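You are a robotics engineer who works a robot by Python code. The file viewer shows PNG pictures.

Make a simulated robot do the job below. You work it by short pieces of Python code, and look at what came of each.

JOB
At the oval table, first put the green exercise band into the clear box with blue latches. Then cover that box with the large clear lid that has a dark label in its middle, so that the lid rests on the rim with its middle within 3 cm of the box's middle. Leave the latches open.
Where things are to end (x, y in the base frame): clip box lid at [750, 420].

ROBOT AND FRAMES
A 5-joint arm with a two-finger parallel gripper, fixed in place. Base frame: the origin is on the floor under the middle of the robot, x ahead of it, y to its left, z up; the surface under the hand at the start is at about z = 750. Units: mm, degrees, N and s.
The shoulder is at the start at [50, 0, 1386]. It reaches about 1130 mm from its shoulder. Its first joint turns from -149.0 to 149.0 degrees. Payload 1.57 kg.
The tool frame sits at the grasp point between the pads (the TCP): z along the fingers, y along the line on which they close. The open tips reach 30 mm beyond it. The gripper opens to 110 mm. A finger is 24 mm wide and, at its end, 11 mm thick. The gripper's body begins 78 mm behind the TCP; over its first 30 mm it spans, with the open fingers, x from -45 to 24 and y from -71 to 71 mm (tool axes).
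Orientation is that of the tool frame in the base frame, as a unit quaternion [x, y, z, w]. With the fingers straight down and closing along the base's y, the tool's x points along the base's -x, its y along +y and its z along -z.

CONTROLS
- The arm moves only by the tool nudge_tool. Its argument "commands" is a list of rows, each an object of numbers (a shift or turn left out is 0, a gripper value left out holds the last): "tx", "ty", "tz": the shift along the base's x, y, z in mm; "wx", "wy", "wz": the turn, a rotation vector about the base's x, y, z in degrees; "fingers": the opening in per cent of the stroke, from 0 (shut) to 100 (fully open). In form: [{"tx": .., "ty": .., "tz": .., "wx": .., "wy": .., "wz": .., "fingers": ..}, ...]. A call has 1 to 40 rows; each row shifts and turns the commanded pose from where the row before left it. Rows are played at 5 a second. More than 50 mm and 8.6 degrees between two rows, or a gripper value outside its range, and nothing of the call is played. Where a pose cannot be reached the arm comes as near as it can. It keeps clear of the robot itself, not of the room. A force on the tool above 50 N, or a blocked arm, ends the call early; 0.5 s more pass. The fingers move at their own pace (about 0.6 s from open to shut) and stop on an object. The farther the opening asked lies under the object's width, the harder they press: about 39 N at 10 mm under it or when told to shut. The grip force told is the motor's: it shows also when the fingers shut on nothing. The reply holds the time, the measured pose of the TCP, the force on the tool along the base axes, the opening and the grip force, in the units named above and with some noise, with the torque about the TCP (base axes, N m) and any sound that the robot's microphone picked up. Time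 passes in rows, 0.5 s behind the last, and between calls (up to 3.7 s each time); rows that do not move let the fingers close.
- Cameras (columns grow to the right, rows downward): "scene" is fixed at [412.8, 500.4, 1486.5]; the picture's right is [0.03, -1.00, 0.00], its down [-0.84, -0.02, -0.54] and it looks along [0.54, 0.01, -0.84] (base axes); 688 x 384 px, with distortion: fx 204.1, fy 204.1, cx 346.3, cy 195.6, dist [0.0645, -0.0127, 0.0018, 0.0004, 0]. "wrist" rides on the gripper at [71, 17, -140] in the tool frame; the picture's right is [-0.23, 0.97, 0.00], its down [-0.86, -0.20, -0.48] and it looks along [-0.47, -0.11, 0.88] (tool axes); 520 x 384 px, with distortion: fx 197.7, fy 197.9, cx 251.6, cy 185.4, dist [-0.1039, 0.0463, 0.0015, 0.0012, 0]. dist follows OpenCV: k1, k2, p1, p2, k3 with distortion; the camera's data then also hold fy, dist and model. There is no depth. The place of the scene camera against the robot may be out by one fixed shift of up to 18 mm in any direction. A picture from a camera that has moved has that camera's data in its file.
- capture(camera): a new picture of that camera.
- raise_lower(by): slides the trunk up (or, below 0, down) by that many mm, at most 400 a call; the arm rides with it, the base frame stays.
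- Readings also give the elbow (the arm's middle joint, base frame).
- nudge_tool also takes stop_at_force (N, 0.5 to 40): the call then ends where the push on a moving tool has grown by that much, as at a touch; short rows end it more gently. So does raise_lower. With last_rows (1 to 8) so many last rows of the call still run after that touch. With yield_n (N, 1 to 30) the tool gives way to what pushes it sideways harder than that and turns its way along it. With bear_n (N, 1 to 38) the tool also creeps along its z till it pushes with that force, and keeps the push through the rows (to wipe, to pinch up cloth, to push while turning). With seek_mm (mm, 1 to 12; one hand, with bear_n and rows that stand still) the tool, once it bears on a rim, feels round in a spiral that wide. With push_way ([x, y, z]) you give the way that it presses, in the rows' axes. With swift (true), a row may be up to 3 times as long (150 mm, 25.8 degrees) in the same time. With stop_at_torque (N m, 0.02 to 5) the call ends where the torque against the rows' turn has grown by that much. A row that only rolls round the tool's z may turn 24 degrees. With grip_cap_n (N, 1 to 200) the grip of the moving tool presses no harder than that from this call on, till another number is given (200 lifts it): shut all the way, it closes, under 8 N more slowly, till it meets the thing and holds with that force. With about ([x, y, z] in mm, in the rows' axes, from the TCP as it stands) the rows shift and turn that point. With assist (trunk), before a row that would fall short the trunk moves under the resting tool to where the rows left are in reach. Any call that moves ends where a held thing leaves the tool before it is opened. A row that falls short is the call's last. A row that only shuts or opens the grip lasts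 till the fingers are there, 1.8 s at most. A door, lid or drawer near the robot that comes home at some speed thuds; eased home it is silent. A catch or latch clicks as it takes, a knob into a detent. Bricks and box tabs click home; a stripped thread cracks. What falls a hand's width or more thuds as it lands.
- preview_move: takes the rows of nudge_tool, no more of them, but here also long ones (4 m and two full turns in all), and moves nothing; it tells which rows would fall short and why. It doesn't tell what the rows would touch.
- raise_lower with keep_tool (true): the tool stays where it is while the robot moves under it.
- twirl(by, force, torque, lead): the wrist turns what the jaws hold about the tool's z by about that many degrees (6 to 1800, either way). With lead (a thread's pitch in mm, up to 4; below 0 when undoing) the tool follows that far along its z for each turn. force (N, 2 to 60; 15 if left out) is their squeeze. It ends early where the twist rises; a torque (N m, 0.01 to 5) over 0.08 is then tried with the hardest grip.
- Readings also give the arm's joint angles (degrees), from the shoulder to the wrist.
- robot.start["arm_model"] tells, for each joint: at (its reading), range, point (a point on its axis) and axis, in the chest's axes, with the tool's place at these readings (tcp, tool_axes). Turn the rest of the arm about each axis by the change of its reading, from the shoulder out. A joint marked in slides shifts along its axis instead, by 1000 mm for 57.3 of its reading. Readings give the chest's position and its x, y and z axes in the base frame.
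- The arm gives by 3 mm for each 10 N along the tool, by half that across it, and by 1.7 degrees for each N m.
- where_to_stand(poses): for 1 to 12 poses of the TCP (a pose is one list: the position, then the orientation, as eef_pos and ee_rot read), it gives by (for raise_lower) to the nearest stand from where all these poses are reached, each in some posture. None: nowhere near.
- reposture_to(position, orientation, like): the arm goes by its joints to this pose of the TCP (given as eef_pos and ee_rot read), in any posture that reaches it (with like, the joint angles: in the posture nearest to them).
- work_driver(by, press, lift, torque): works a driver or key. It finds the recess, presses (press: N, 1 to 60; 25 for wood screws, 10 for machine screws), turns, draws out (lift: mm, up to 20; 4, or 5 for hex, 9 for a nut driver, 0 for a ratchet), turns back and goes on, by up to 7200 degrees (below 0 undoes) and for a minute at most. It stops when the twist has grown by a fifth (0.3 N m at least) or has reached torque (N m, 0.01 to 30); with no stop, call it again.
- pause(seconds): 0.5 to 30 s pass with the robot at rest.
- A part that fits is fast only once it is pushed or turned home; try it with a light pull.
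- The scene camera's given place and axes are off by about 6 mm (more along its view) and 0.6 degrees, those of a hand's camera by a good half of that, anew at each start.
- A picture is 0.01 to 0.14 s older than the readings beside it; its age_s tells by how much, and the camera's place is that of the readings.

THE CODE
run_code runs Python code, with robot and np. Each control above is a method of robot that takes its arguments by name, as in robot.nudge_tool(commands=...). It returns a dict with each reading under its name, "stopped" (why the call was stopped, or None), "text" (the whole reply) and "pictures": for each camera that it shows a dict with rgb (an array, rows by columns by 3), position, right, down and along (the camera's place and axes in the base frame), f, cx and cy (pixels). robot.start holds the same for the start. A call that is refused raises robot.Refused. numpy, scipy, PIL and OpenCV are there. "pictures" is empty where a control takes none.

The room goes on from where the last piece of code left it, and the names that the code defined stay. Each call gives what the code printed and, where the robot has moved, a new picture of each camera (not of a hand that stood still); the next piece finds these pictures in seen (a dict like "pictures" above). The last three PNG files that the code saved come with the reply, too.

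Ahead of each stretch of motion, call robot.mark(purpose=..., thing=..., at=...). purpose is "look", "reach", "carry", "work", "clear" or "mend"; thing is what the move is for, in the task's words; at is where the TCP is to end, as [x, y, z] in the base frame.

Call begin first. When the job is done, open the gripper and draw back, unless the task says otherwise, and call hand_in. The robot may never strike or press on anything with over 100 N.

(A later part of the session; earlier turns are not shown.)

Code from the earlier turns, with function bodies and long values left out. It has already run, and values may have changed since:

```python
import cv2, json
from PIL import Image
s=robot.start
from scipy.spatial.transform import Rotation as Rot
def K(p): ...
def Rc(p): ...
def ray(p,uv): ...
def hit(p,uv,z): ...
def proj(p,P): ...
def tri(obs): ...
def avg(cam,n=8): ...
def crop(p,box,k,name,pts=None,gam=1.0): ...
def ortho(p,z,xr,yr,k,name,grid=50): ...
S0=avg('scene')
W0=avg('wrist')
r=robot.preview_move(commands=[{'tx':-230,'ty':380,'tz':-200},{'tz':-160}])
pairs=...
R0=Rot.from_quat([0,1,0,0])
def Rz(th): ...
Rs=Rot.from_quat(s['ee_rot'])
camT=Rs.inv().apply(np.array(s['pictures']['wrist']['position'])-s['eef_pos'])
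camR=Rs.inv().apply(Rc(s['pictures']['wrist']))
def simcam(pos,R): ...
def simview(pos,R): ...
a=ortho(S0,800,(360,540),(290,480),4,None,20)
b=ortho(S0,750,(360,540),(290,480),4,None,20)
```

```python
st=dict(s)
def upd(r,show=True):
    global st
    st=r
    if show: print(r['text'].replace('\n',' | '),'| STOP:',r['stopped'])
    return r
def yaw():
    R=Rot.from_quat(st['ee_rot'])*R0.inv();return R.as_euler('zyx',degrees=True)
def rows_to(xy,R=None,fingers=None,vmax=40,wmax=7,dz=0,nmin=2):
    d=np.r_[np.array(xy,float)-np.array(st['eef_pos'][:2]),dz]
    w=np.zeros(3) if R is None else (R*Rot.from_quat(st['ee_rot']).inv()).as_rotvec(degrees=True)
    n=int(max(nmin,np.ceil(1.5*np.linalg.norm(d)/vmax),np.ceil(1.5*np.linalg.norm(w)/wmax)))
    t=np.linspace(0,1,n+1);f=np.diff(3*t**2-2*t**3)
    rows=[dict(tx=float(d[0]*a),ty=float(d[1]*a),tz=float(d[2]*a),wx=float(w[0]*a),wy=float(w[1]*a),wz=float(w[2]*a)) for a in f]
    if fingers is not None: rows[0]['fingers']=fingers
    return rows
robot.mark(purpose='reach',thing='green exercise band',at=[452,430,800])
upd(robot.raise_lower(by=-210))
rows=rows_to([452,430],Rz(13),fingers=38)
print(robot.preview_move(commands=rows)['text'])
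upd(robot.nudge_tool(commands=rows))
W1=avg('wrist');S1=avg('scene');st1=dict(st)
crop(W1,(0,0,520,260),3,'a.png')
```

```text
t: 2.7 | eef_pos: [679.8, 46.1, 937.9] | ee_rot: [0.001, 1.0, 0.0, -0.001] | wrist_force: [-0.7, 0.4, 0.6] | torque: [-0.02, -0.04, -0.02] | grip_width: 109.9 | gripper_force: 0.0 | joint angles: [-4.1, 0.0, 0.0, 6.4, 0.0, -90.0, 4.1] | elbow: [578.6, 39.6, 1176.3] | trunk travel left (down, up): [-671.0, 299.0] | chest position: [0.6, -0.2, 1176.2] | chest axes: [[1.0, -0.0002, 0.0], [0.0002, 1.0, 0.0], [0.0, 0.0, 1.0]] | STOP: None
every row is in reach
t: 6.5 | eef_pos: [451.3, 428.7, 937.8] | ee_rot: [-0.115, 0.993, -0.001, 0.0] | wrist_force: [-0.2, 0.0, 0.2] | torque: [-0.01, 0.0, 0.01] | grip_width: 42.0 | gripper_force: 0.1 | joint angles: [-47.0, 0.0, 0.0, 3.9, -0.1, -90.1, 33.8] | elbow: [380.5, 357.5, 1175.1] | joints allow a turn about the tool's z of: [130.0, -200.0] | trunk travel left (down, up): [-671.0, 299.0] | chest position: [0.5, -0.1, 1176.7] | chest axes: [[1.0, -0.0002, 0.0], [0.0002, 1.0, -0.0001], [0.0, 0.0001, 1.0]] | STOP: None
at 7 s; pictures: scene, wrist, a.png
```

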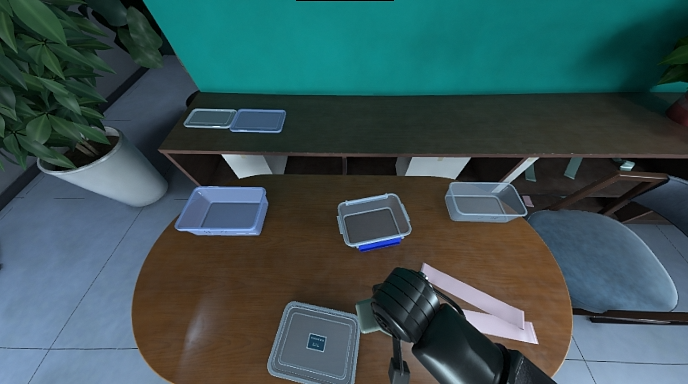

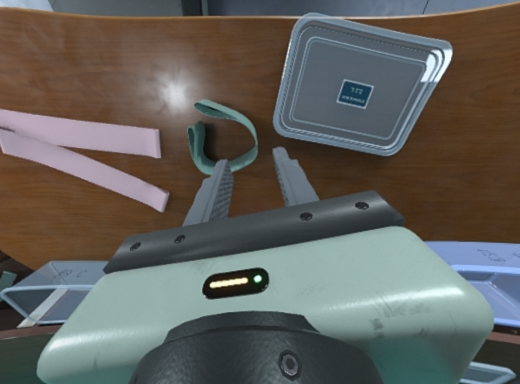

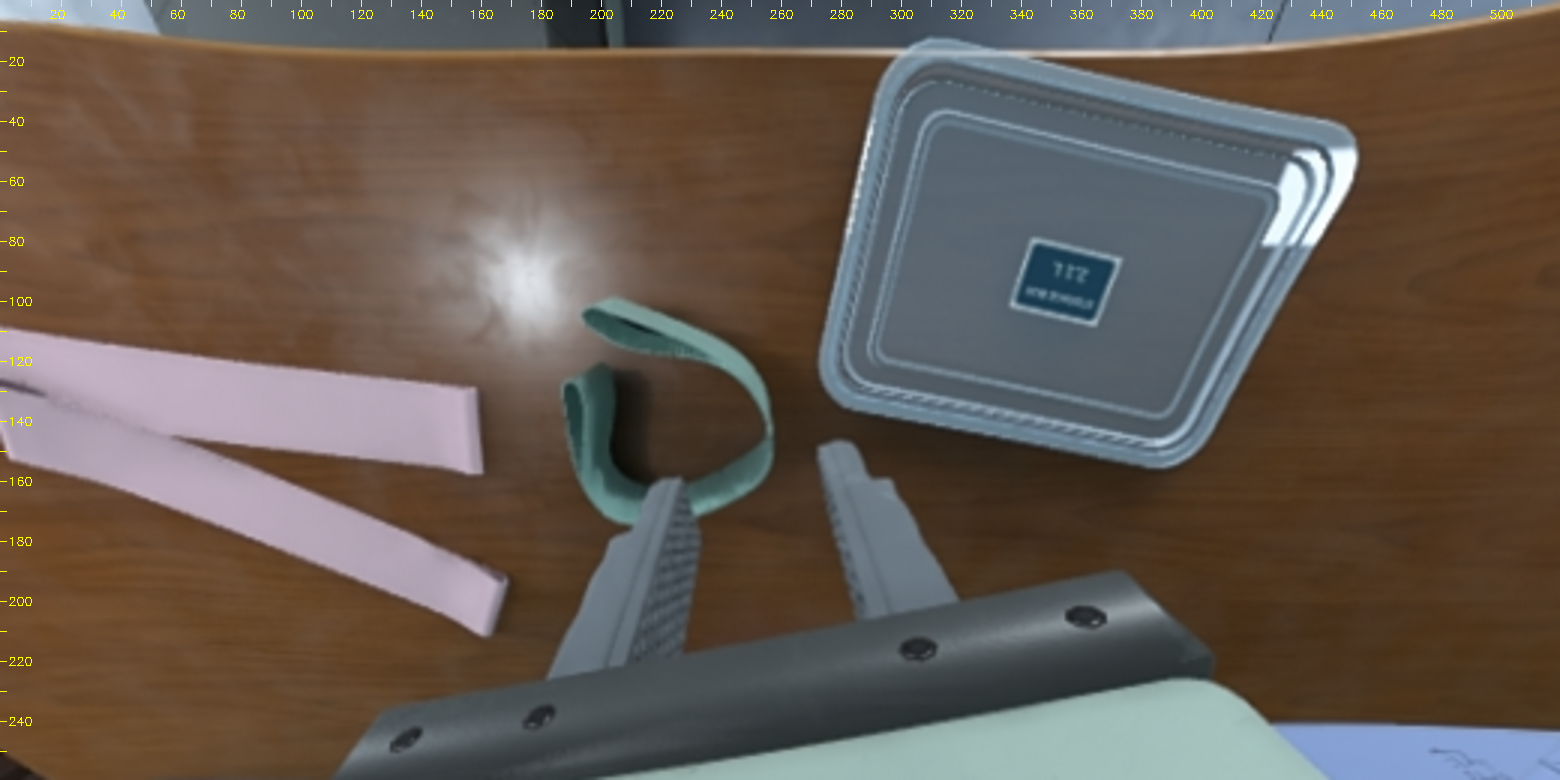

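```python
a=ortho(W1,790,(360,540),(290,480),4,None,20);b=ortho(W1,750,(360,540),(290,480),4,None,20)
Image.fromarray(np.hstack([a,b])).save('a.png')
ortho(W1,750,(240,520),(420,760),4,'b.png',20)
crop(W1,(265,5,460,165),7,'c.png')
print(tri([(S0,np.array([404.5,339])),(W1,np.array([193.5,104.5]))]))
print(tri([(S0,np.array([406,325])),(W1,np.array([189,126]))]))
for a,b in [((309.5,332.5),(365,108)),((326.3,336.5),(336.5,101.5)),((323.3,351.7),(343,79)),((305.8,347.5),(373.3,85.5))]: print(tri([(S0,np.array(a)),(W1,np.array(b))]))
```

```text
(array([399.11395724, 356.57795616, 838.75624071]), [array([-1.9, -1. ]), array([-4.1, -1.5])])
(array([428.41584508, 342.34557003, 817.39967339]), [array([-1.4, -0.7]), array([-2.8, -0.9])])
(array([406.5888536 , 605.44398059, 760.02756756]), [array([ 0.7, -2.1]), array([ 1.8, -3.2])])
(array([398.21505741, 555.43755536, 767.16921576]), [array([ 0.7, -1.9]), array([ 1.6, -3.1])])
(array([366.02661521, 561.87338378, 760.2605349 ]), [array([ 0.6, -2.7]), array([ 1.6, -4.4])])
(array([373.55058982, 612.48186469, 754.9845239 ]), [array([ 0.7, -2.6]), array([ 1.8, -4.1])])
at 7 s; pictures: a.png, b.png, c.png
```

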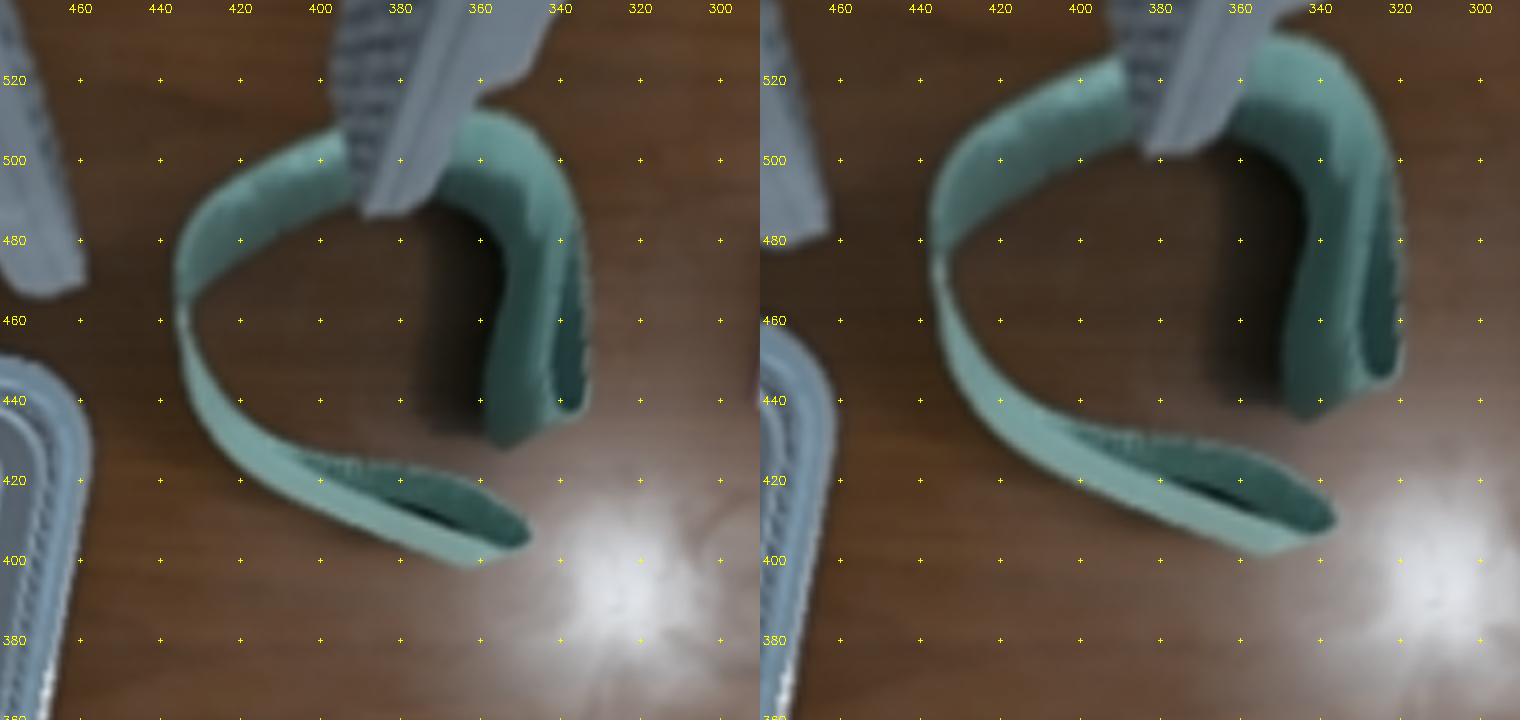

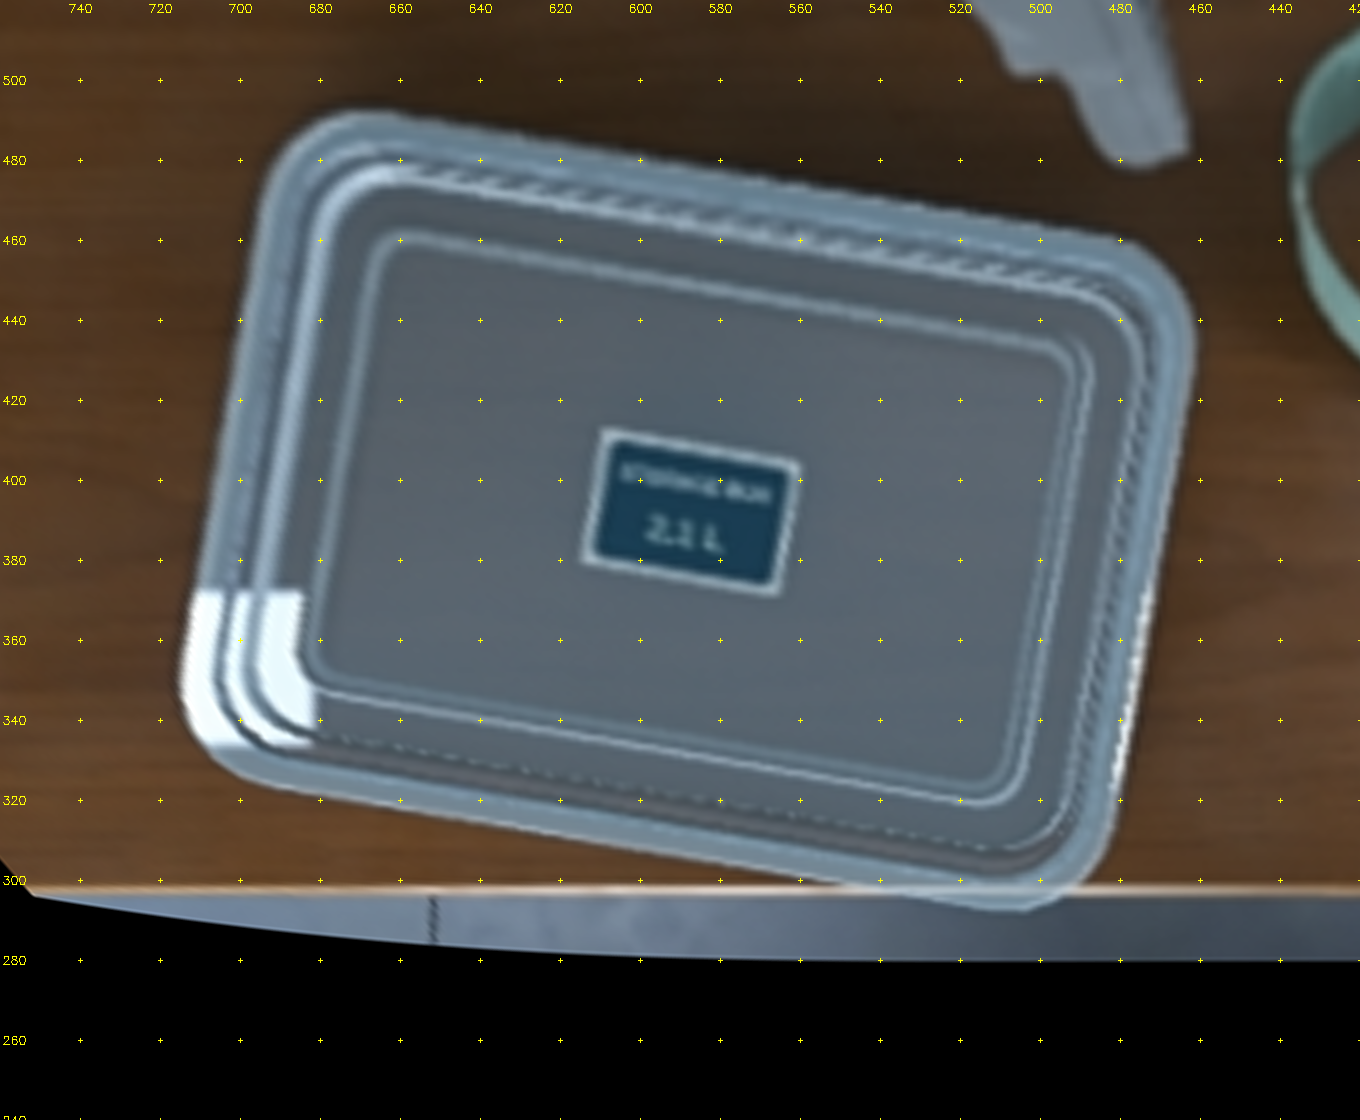

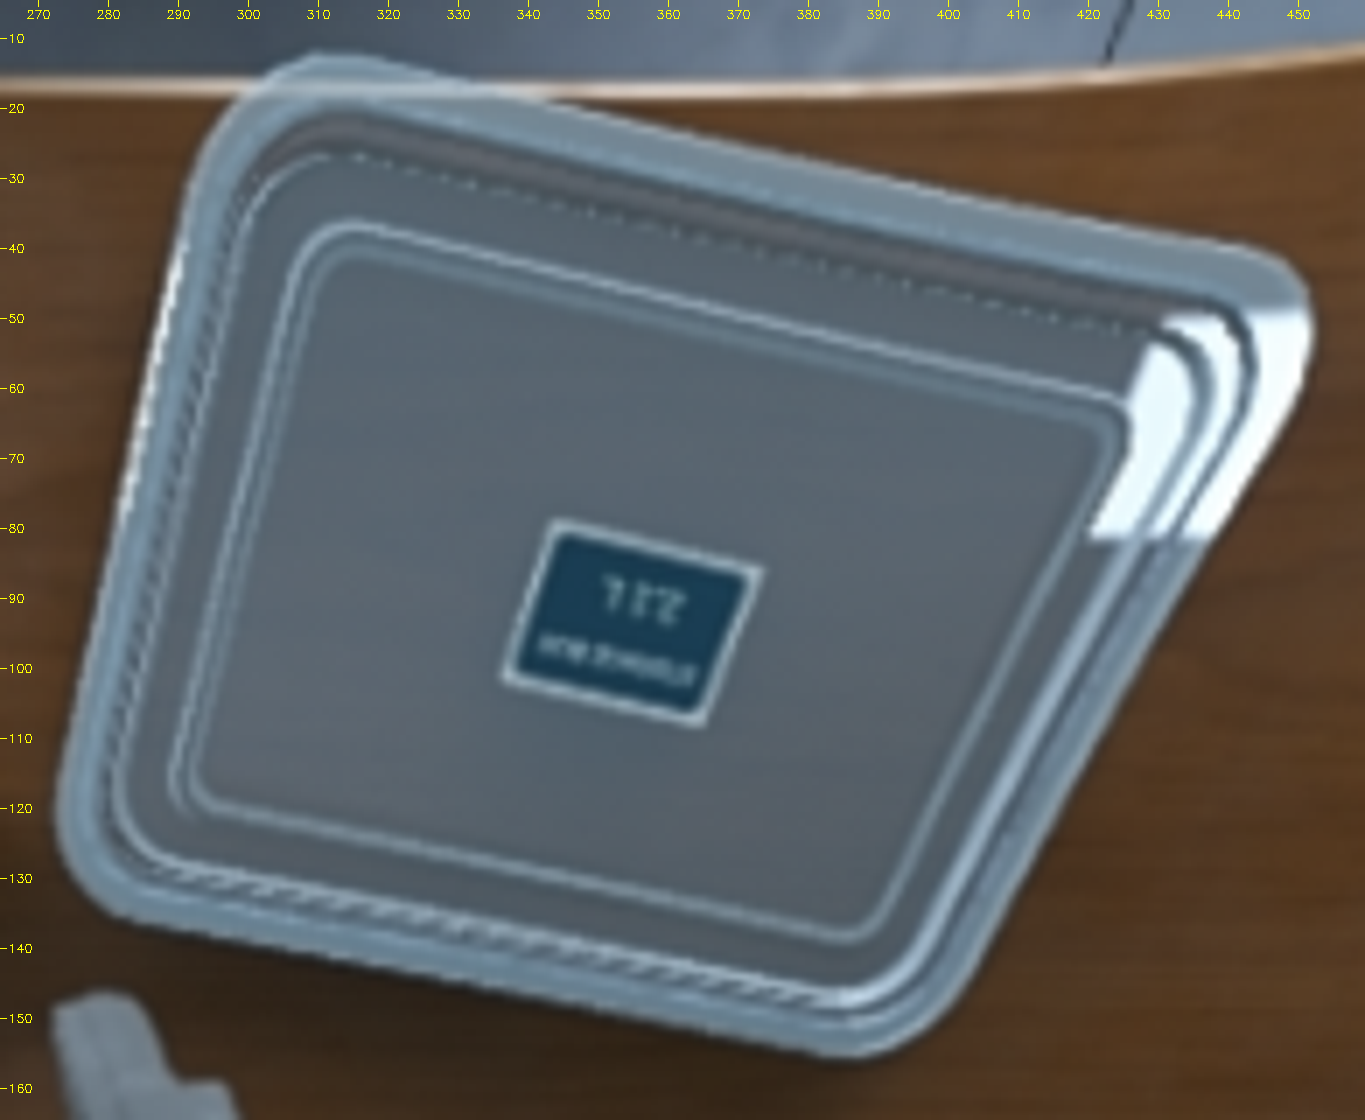

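```python
upd(robot.raise_lower(by=-136))
W2=avg('wrist');st2=dict(st)
crop(W2,(0,0,520,260),3,'a.png')
crop(W2,(265,0,520,220),6,'b.png')
```

```text
t: 8.6 | eef_pos: [451.6, 428.6, 801.5] | ee_rot: [-0.115, 0.993, -0.001, -0.001] | wrist_force: [-0.4, 0.7, 0.4] | torque: [-0.02, 0.01, -0.01] | grip_width: 42.0 | gripper_force: 0.1 | joint angles: [-46.9, 0.0, 0.0, 3.9, 0.0, -90.1, 33.8] | elbow: [381.2, 357.3, 1039.8] | trunk travel left (down, up): [-535.0, 435.0] | chest position: [-0.7, 0.7, 1040.2] | chest axes: [[1.0, -0.0001, 0.0], [0.0001, 1.0, -0.0001], [0.0, 0.0001, 1.0]] | STOP: None
at 9 s; pictures: scene, wrist, a.png, b.png
```

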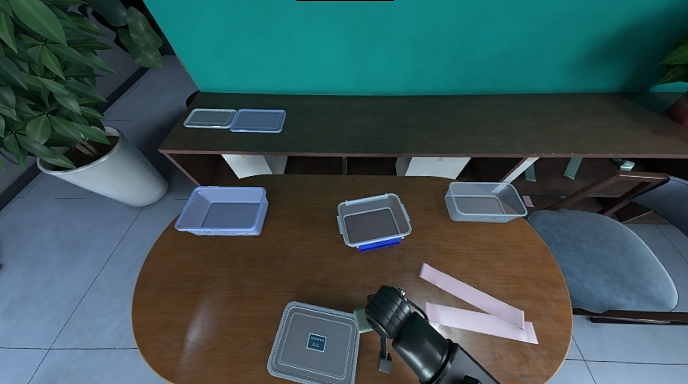

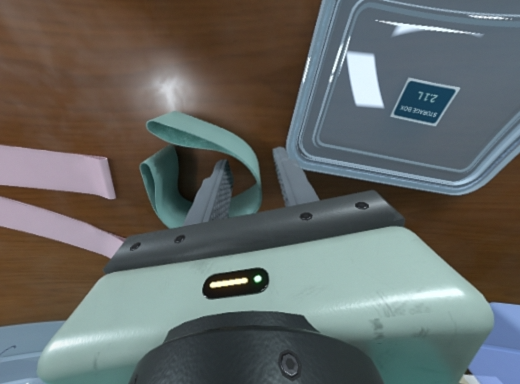

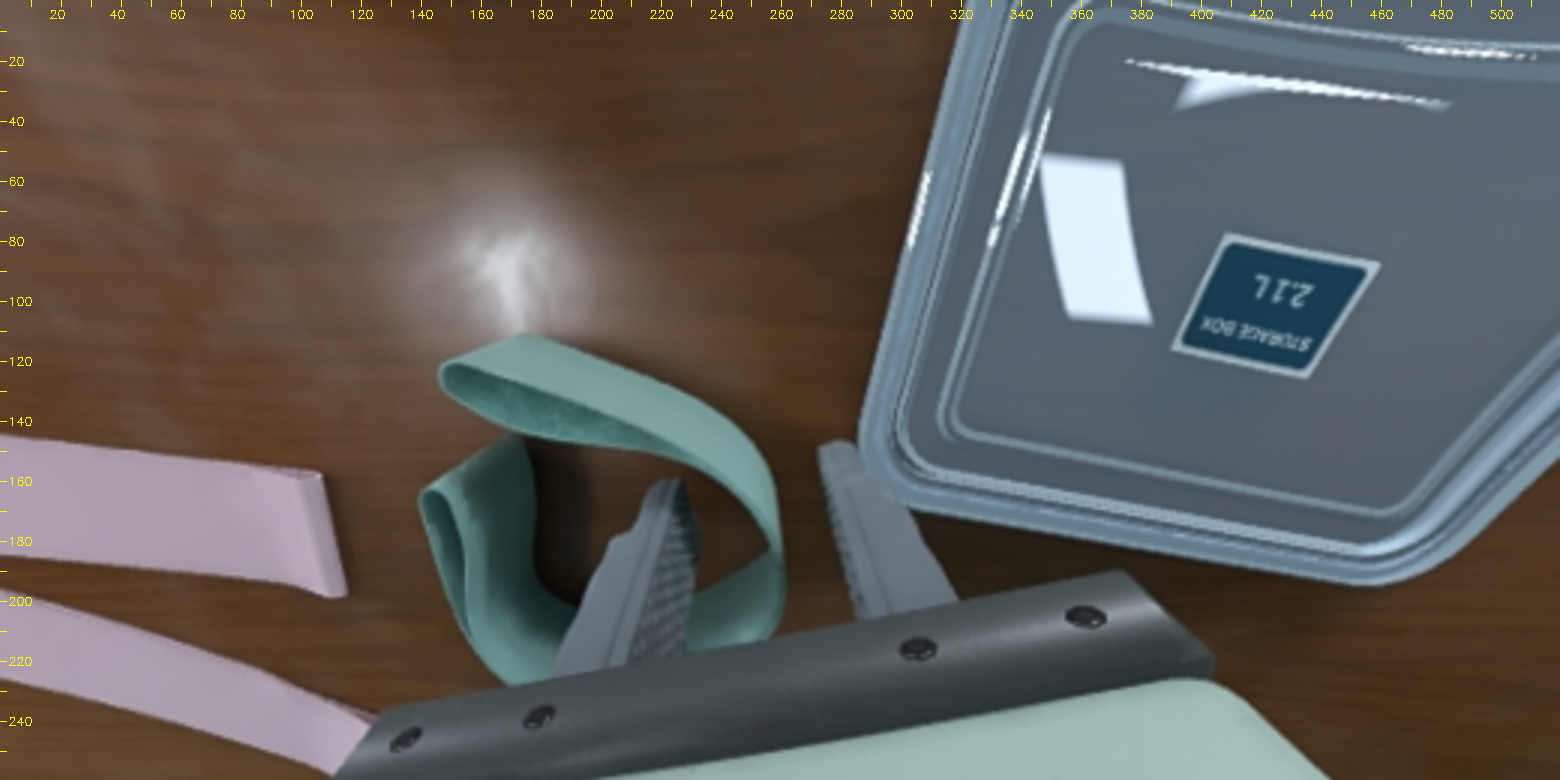

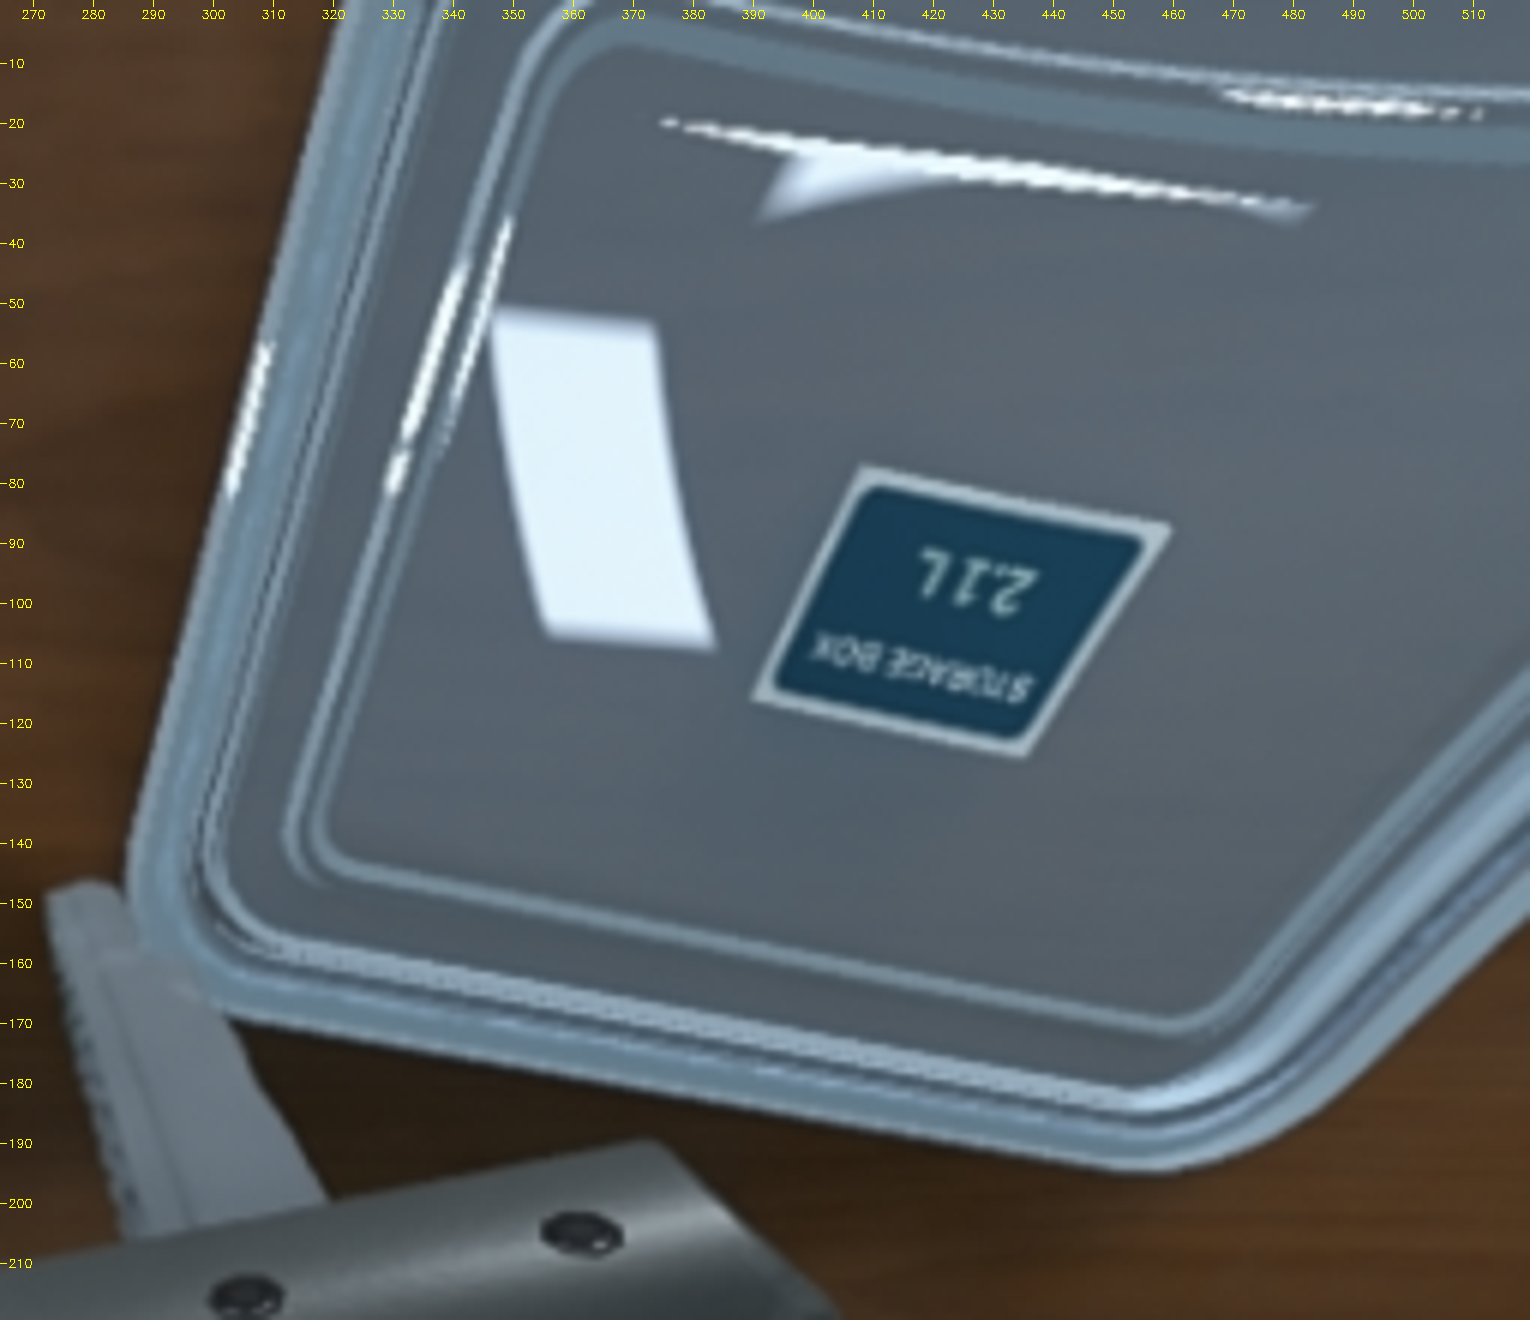

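```python
for a,b in [((435.3,125.5),(365,108.3)),((390,116),(336.3,101.8)),((408,77),(343.3,78.8)),((459.8,87),(373.5,85.7))]: print('label',tri([(W2,np.array(a)),(W1,np.array(b))]))
print('pink',tri([(W2,np.array([115,198.5])),(W1,np.array([160.3,157.3]))]))
print('pink',tri([(W2,np.array([107,157])),(W1,np.array([158,129]))]))
print('band top',tri([(W2,np.array([146,124])),(W1,np.array([193.5,104]))]))
print('band top',tri([(W2,np.array([140,163])),(W1,np.array([187.3,127]))]))
print('band bot',tri([(W2,np.array([172.5,145])),(W1,np.array([200.5,120.5]))]))
# cross profiles of lid in both views
def lidframe(th=-9.3):
    t=np.radians(th);return np.array([np.cos(t),np.sin(t)]),np.array([-np.sin(t),np.cos(t)])
def lidortho(p,z,c,th,ar,br,k):
    ea,eb=lidframe(th)
    A,B=np.meshgrid(np.arange(ar[1],ar[0],-1/k),np.arange(br[1],br[0],-1/k),indexing='ij')
    P=np.array(c)+A.ravel()[:,None]*ea+B.ravel()[:,None]*eb
    uv=proj(p,np.c_[P,np.full(len(P),z)]).astype(np.float32)
    im=cv2.remap(p['rgb'],uv[:,0].reshape(A.shape),uv[:,1].reshape(A.shape),cv2.INTER_CUBIC)
    for a in range(int(np.ceil(ar[0]/10))*10,int(ar[1]),10):
        r=int((ar[1]-a)*k);cv2.line(im,(0,r),(5,r),(255,255,0));cv2.putText(im,str(a),(7,r+4),0,.35,(255,255,0),1)
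    for b in range(int(np.ceil(br[0]/10))*10,int(br[1]),10):
        r=int((br[1]-b)*k);cv2.line(im,(r,0),(r,5),(255,255,0))
        if b%20==0 or k>3: cv2.putText(im,str(b),(r-10,16),0,.35,(255,255,0),1)
    return im
for n,z in (('a.png',755),('b.png',765)):
    Image.fromarray(np.vstack([lidortho(p,z,(392,583),-9.3,(-20,100),(-130,130),5) for p in (W1,W2)])).save(n)
```

```text
label (array([412.96748927, 607.74439665, 753.02392126]), [array([ 0.3, -0.4]), array([-0.1,  0.3])])
label (array([404.49715118, 558.41431279, 755.15128295]), [array([ 0.2, -0.5]), array([-0.1,  0.3])])
label (array([372.07742544, 562.87509602, 756.0239448 ]), [array([ 0.2, -0.8]), array([-0.1,  0.4])])
label (array([380.12722564, 612.66453945, 753.18682804]), [array([ 0.5, -0.8]), array([-0.1,  0.5])])
pink (array([499.66573084, 263.64079117, 747.0311927 ]), [array([-0.9, -0.7]), array([0.5, 0.5])])
pink (array([450.72960576, 264.77448563, 736.99582249]), [array([-0.5, -0.6]), array([0.3, 0.4])])
band top (array([406.13242593, 346.64816659, 786.3767728 ]), [array([-0.5, -0.9]), array([0.2, 0.5])])
band top (array([437.56954572, 334.75877881, 789.28068033]), [array([-0.8, -0.9]), array([0.4, 0.6])])
band bot (array([439.64376529, 340.64126281, 730.21029927]), [array([-1.2, -1.2]), array([0.7, 0.8])])
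at 9 s; pictures: a.png, b.png
```

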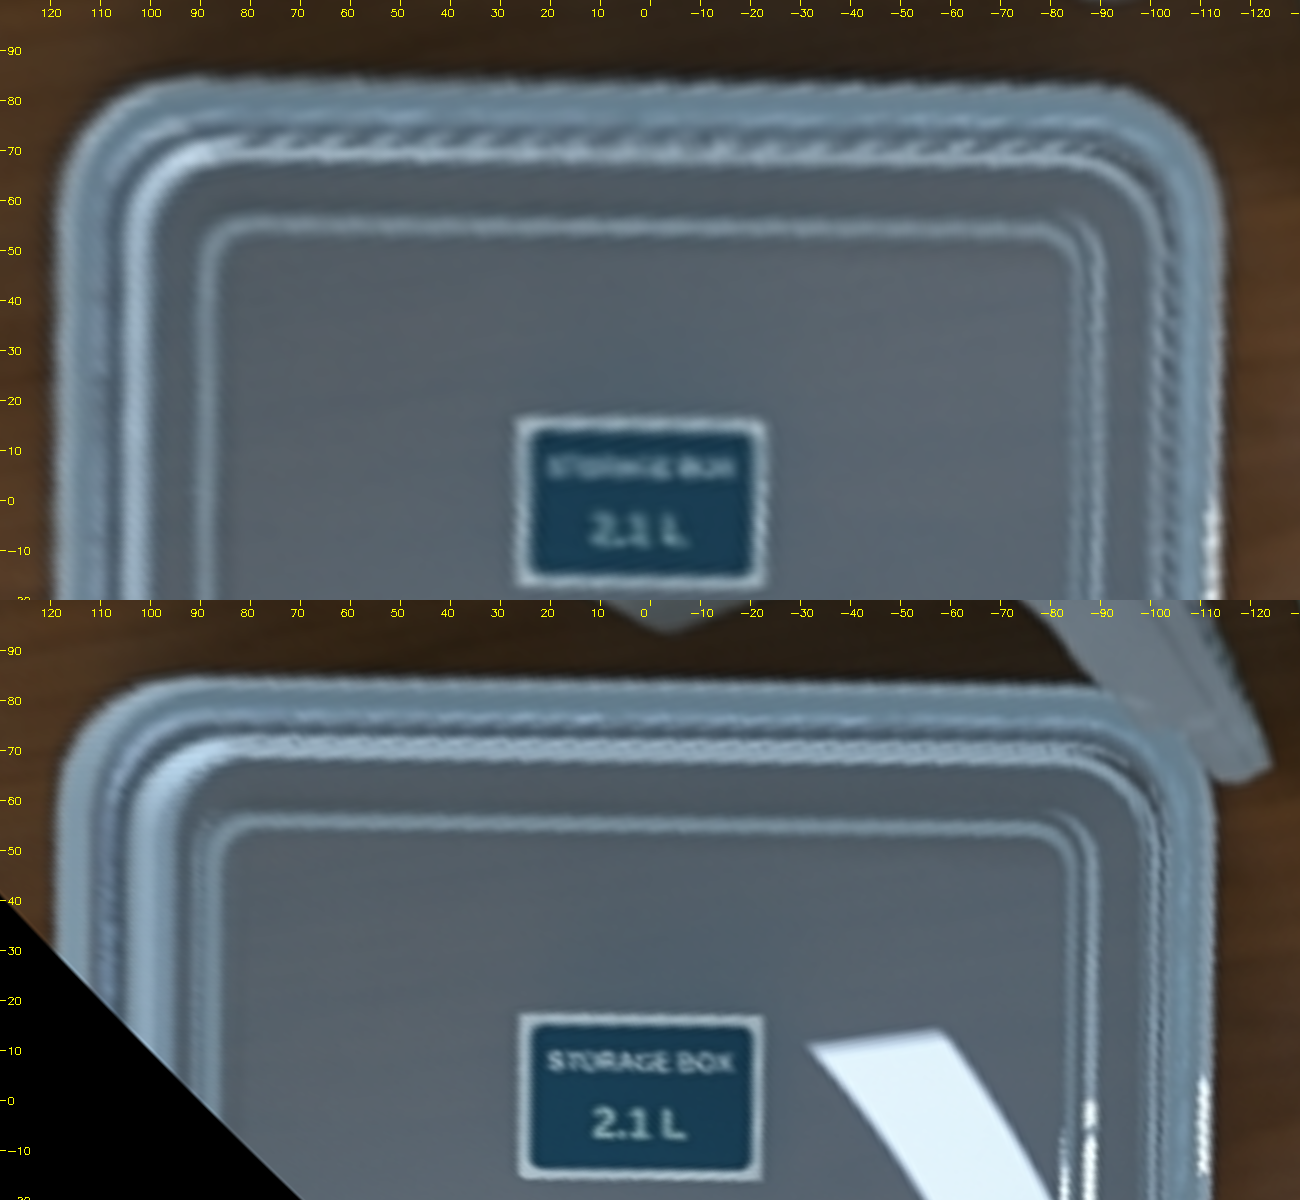

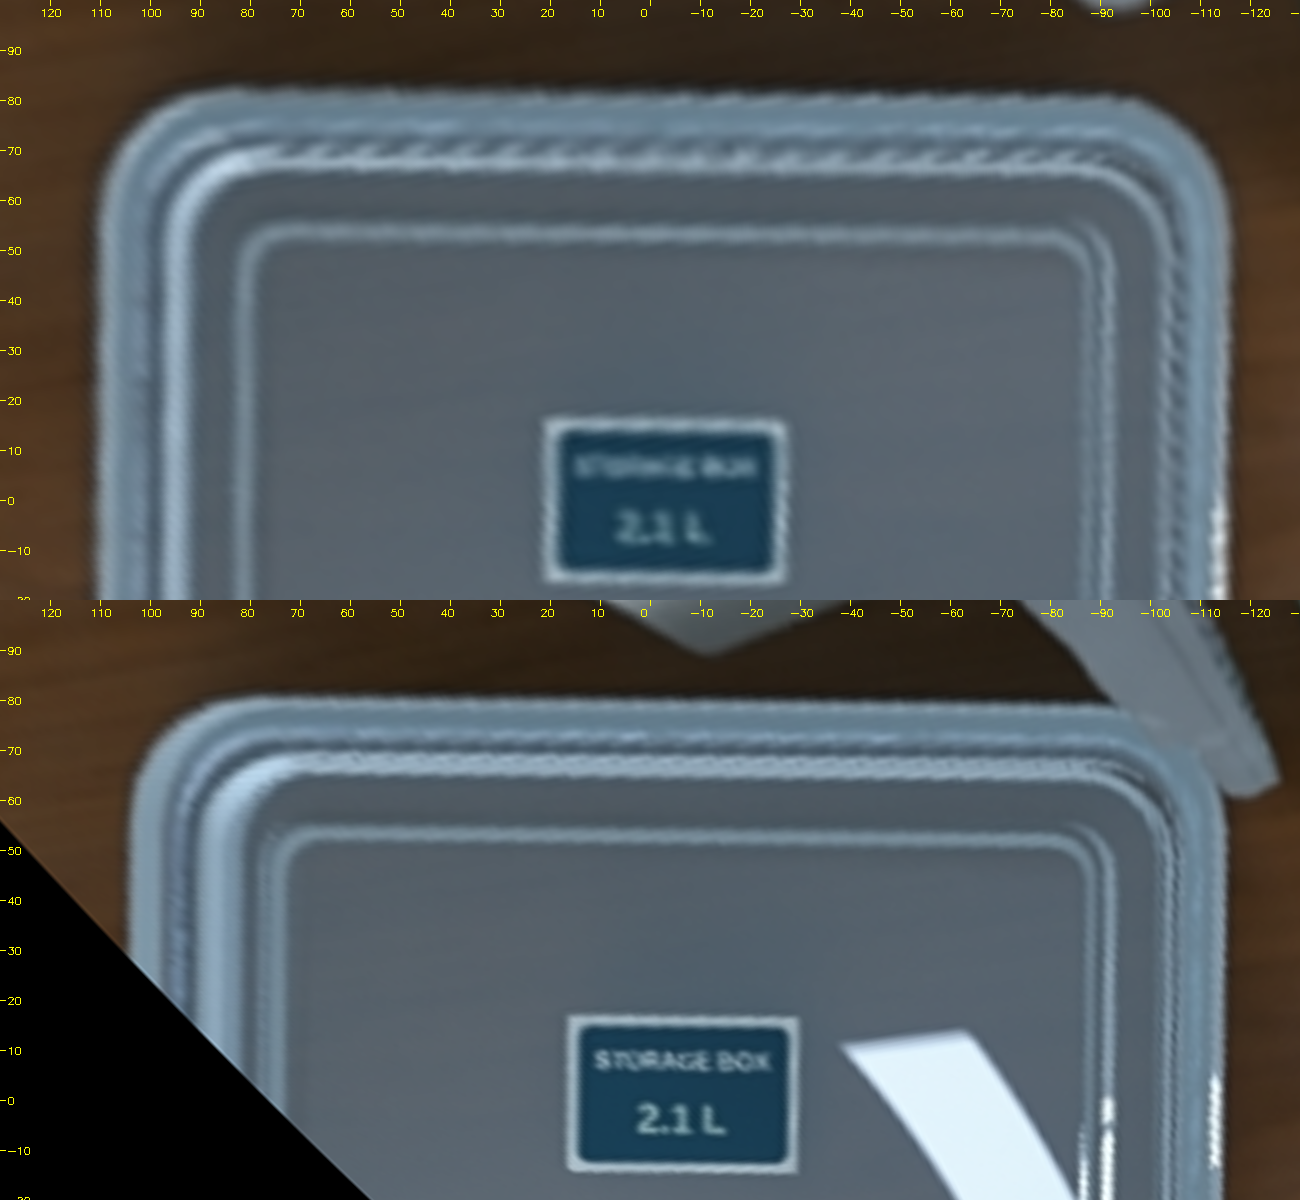

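```python
upd(robot.nudge_tool(commands=[{'ty':3,'tx':-0.5,'fingers':0},{},{},{}]))
W3=avg('wrist',3)
if st['gripper_force']>10:
    robot.mark(purpose='carry',thing='green exercise band',at=[745,460,808])
    upd(robot.raise_lower(by=110))
W4=avg('wrist');st4=dict(st)
crop(W3,(0,0,520,260),3,'a.png')
crop(W4,(0,0,520,260),3,'b.png')
```

```text
t: 9.6 | eef_pos: [450.5, 431.9, 800.6] | ee_rot: [-0.114, 0.993, -0.001, -0.001] | wrist_force: [0.2, -0.7, 0.3] | mean force: [-0.18, 0.05, 0.01] | torque: [-0.02, 0.0, -0.03] | grip_width: 2.7 | gripper_force: 39.0 | joint angles: [-47.1, 0.0, 0.0, 4.0, 0.0, -90.1, 34.0] | elbow: [383.2, 358.5, 1041.9] | joints allow a turn about the tool's z of: [130.0, -200.0] | trunk travel left (down, up): [-535.0, 435.0] | chest position: [-0.7, 0.6, 1040.2] | chest axes: [[1.0, -0.0001, 0.0], [0.0001, 1.0, 0.0], [0.0, 0.0, 1.0]] | STOP: None
t: 11.6 | eef_pos: [451.1, 433.3, 912.6] | ee_rot: [-0.114, 0.993, -0.001, -0.001] | wrist_force: [0.5, -0.9, -0.9] | torque: [-0.01, 0.01, -0.04] | grip_width: 2.7 | gripper_force: 38.2 | joint angles: [-47.2, 0.0, 0.0, 4.0, 0.0, -90.1, 34.0] | elbow: [382.5, 358.8, 1150.9] | trunk travel left (down, up): [-645.0, 325.0] | chest position: [0.9, -0.2, 1150.5] | chest axes: [[1.0, -0.0001, 0.0], [0.0001, 1.0, -0.0001], [0.0, 0.0001, 1.0]] | STOP: None
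at 13 s; pictures: scene, wrist, a.png, b.png
```

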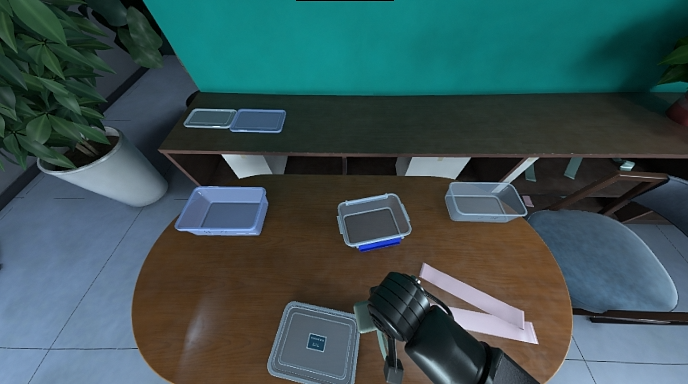

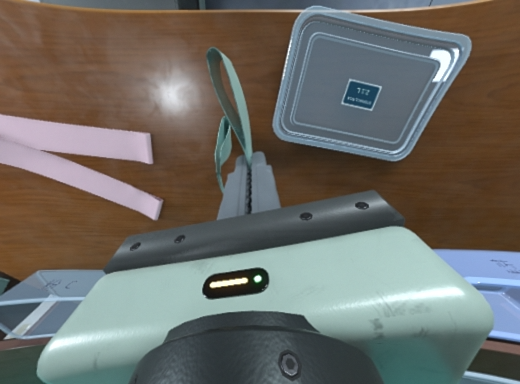

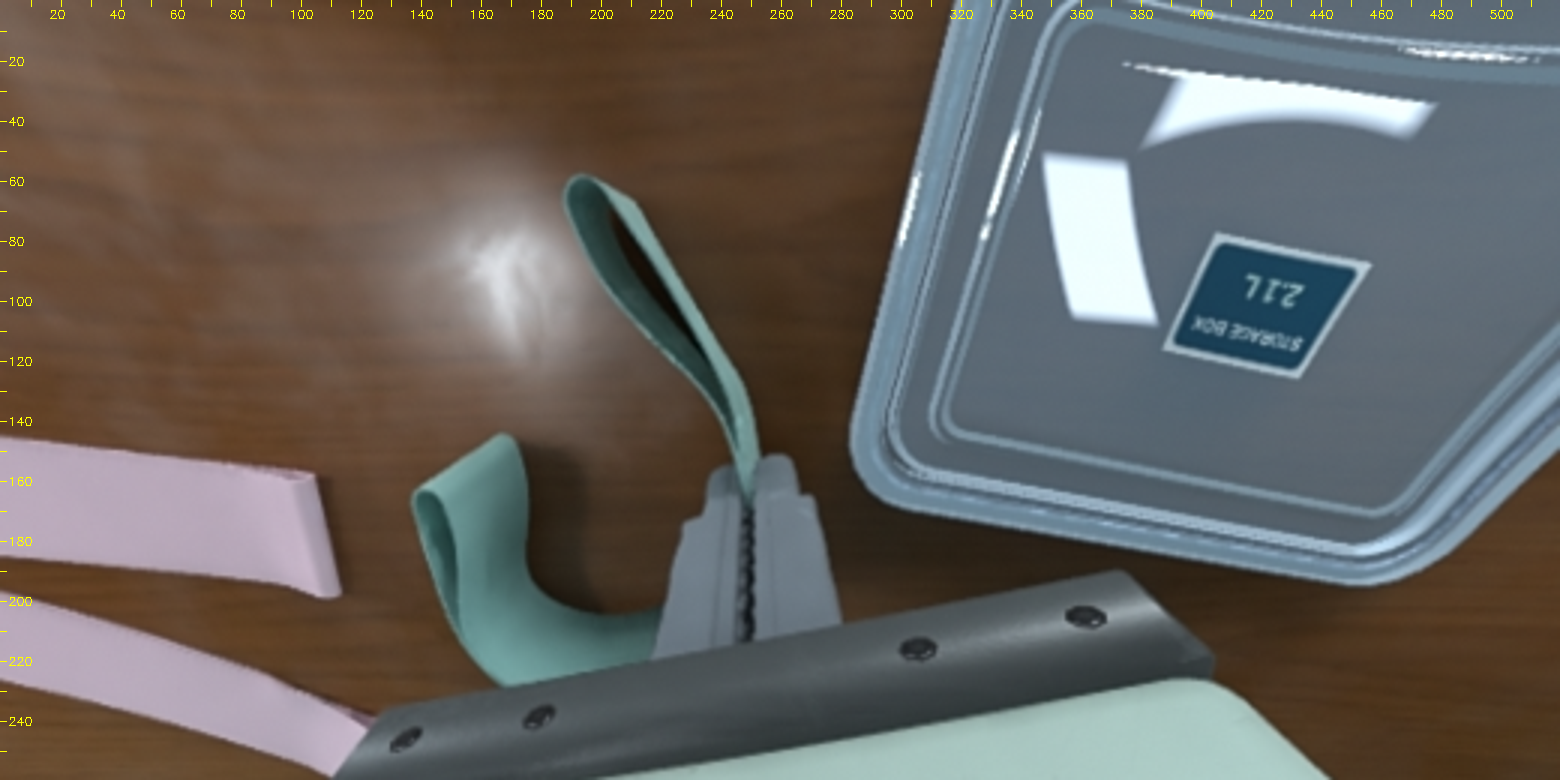

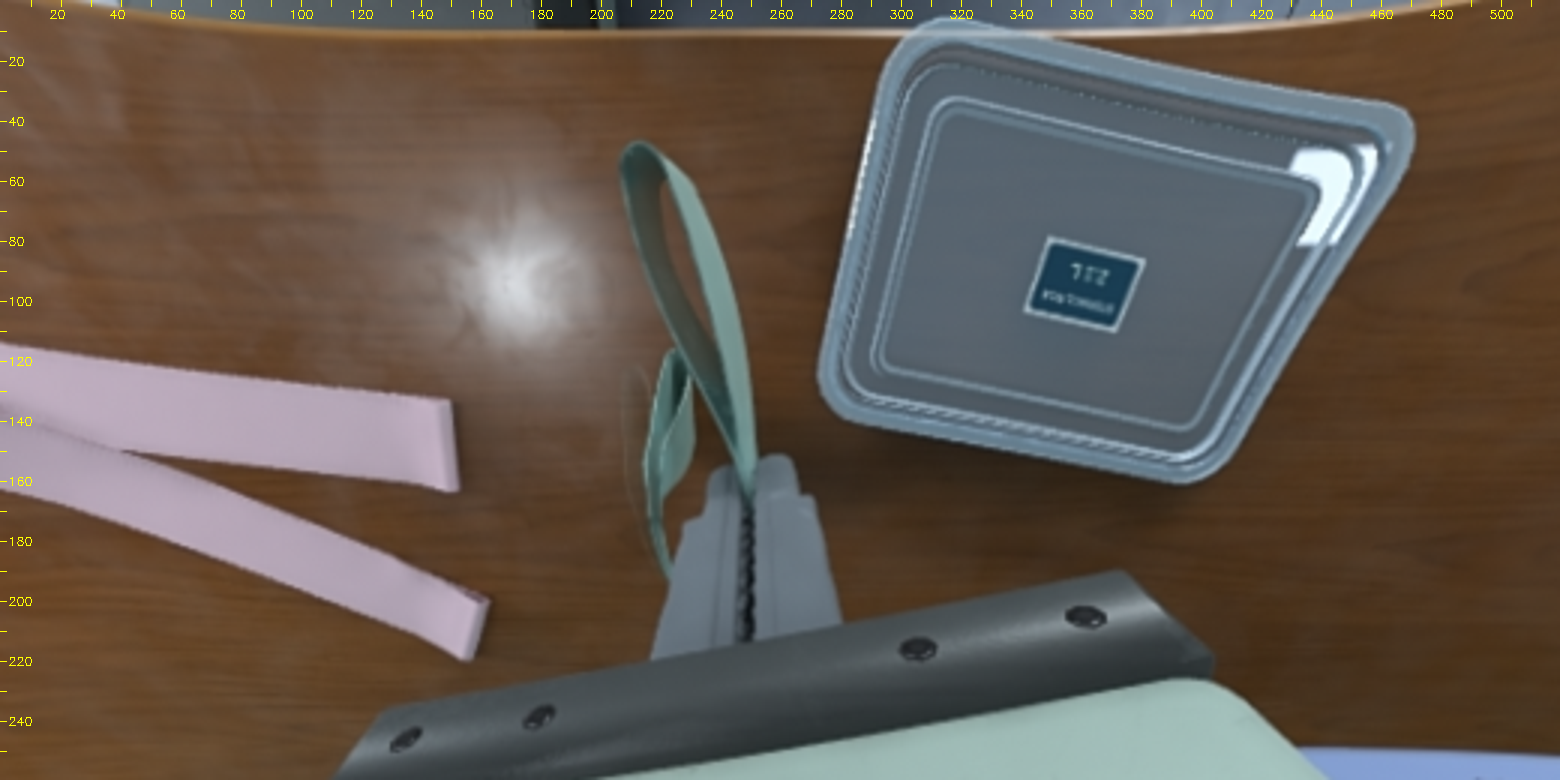

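```python
upd(robot.raise_lower(by=115))
W5=avg('wrist');S5=avg('scene');st5=dict(st)
crop(W5,(130,0,400,260),4,'a.png')
crop(S5,(320,230,480,384),6,'b.png')
```

```text
t: 14.4 | eef_pos: [450.7, 431.7, 1026.8] | ee_rot: [-0.114, 0.993, -0.001, -0.001] | wrist_force: [-0.2, 0.0, -0.6] | torque: [0.03, -0.01, -0.06] | grip_width: 2.7 | gripper_force: 39.0 | joint angles: [-47.2, 0.0, 0.0, 4.0, 0.0, -90.1, 34.0] | elbow: [383.4, 358.9, 1263.6] | trunk travel left (down, up): [-760.0, 210.0] | chest position: [0.3, 0.4, 1264.3] | chest axes: [[1.0, -0.0001, -0.0001], [0.0001, 1.0, -0.0001], [0.0001, 0.0001, 1.0]] | STOP: None
at 14 s; pictures: scene, wrist, a.png, b.png
```

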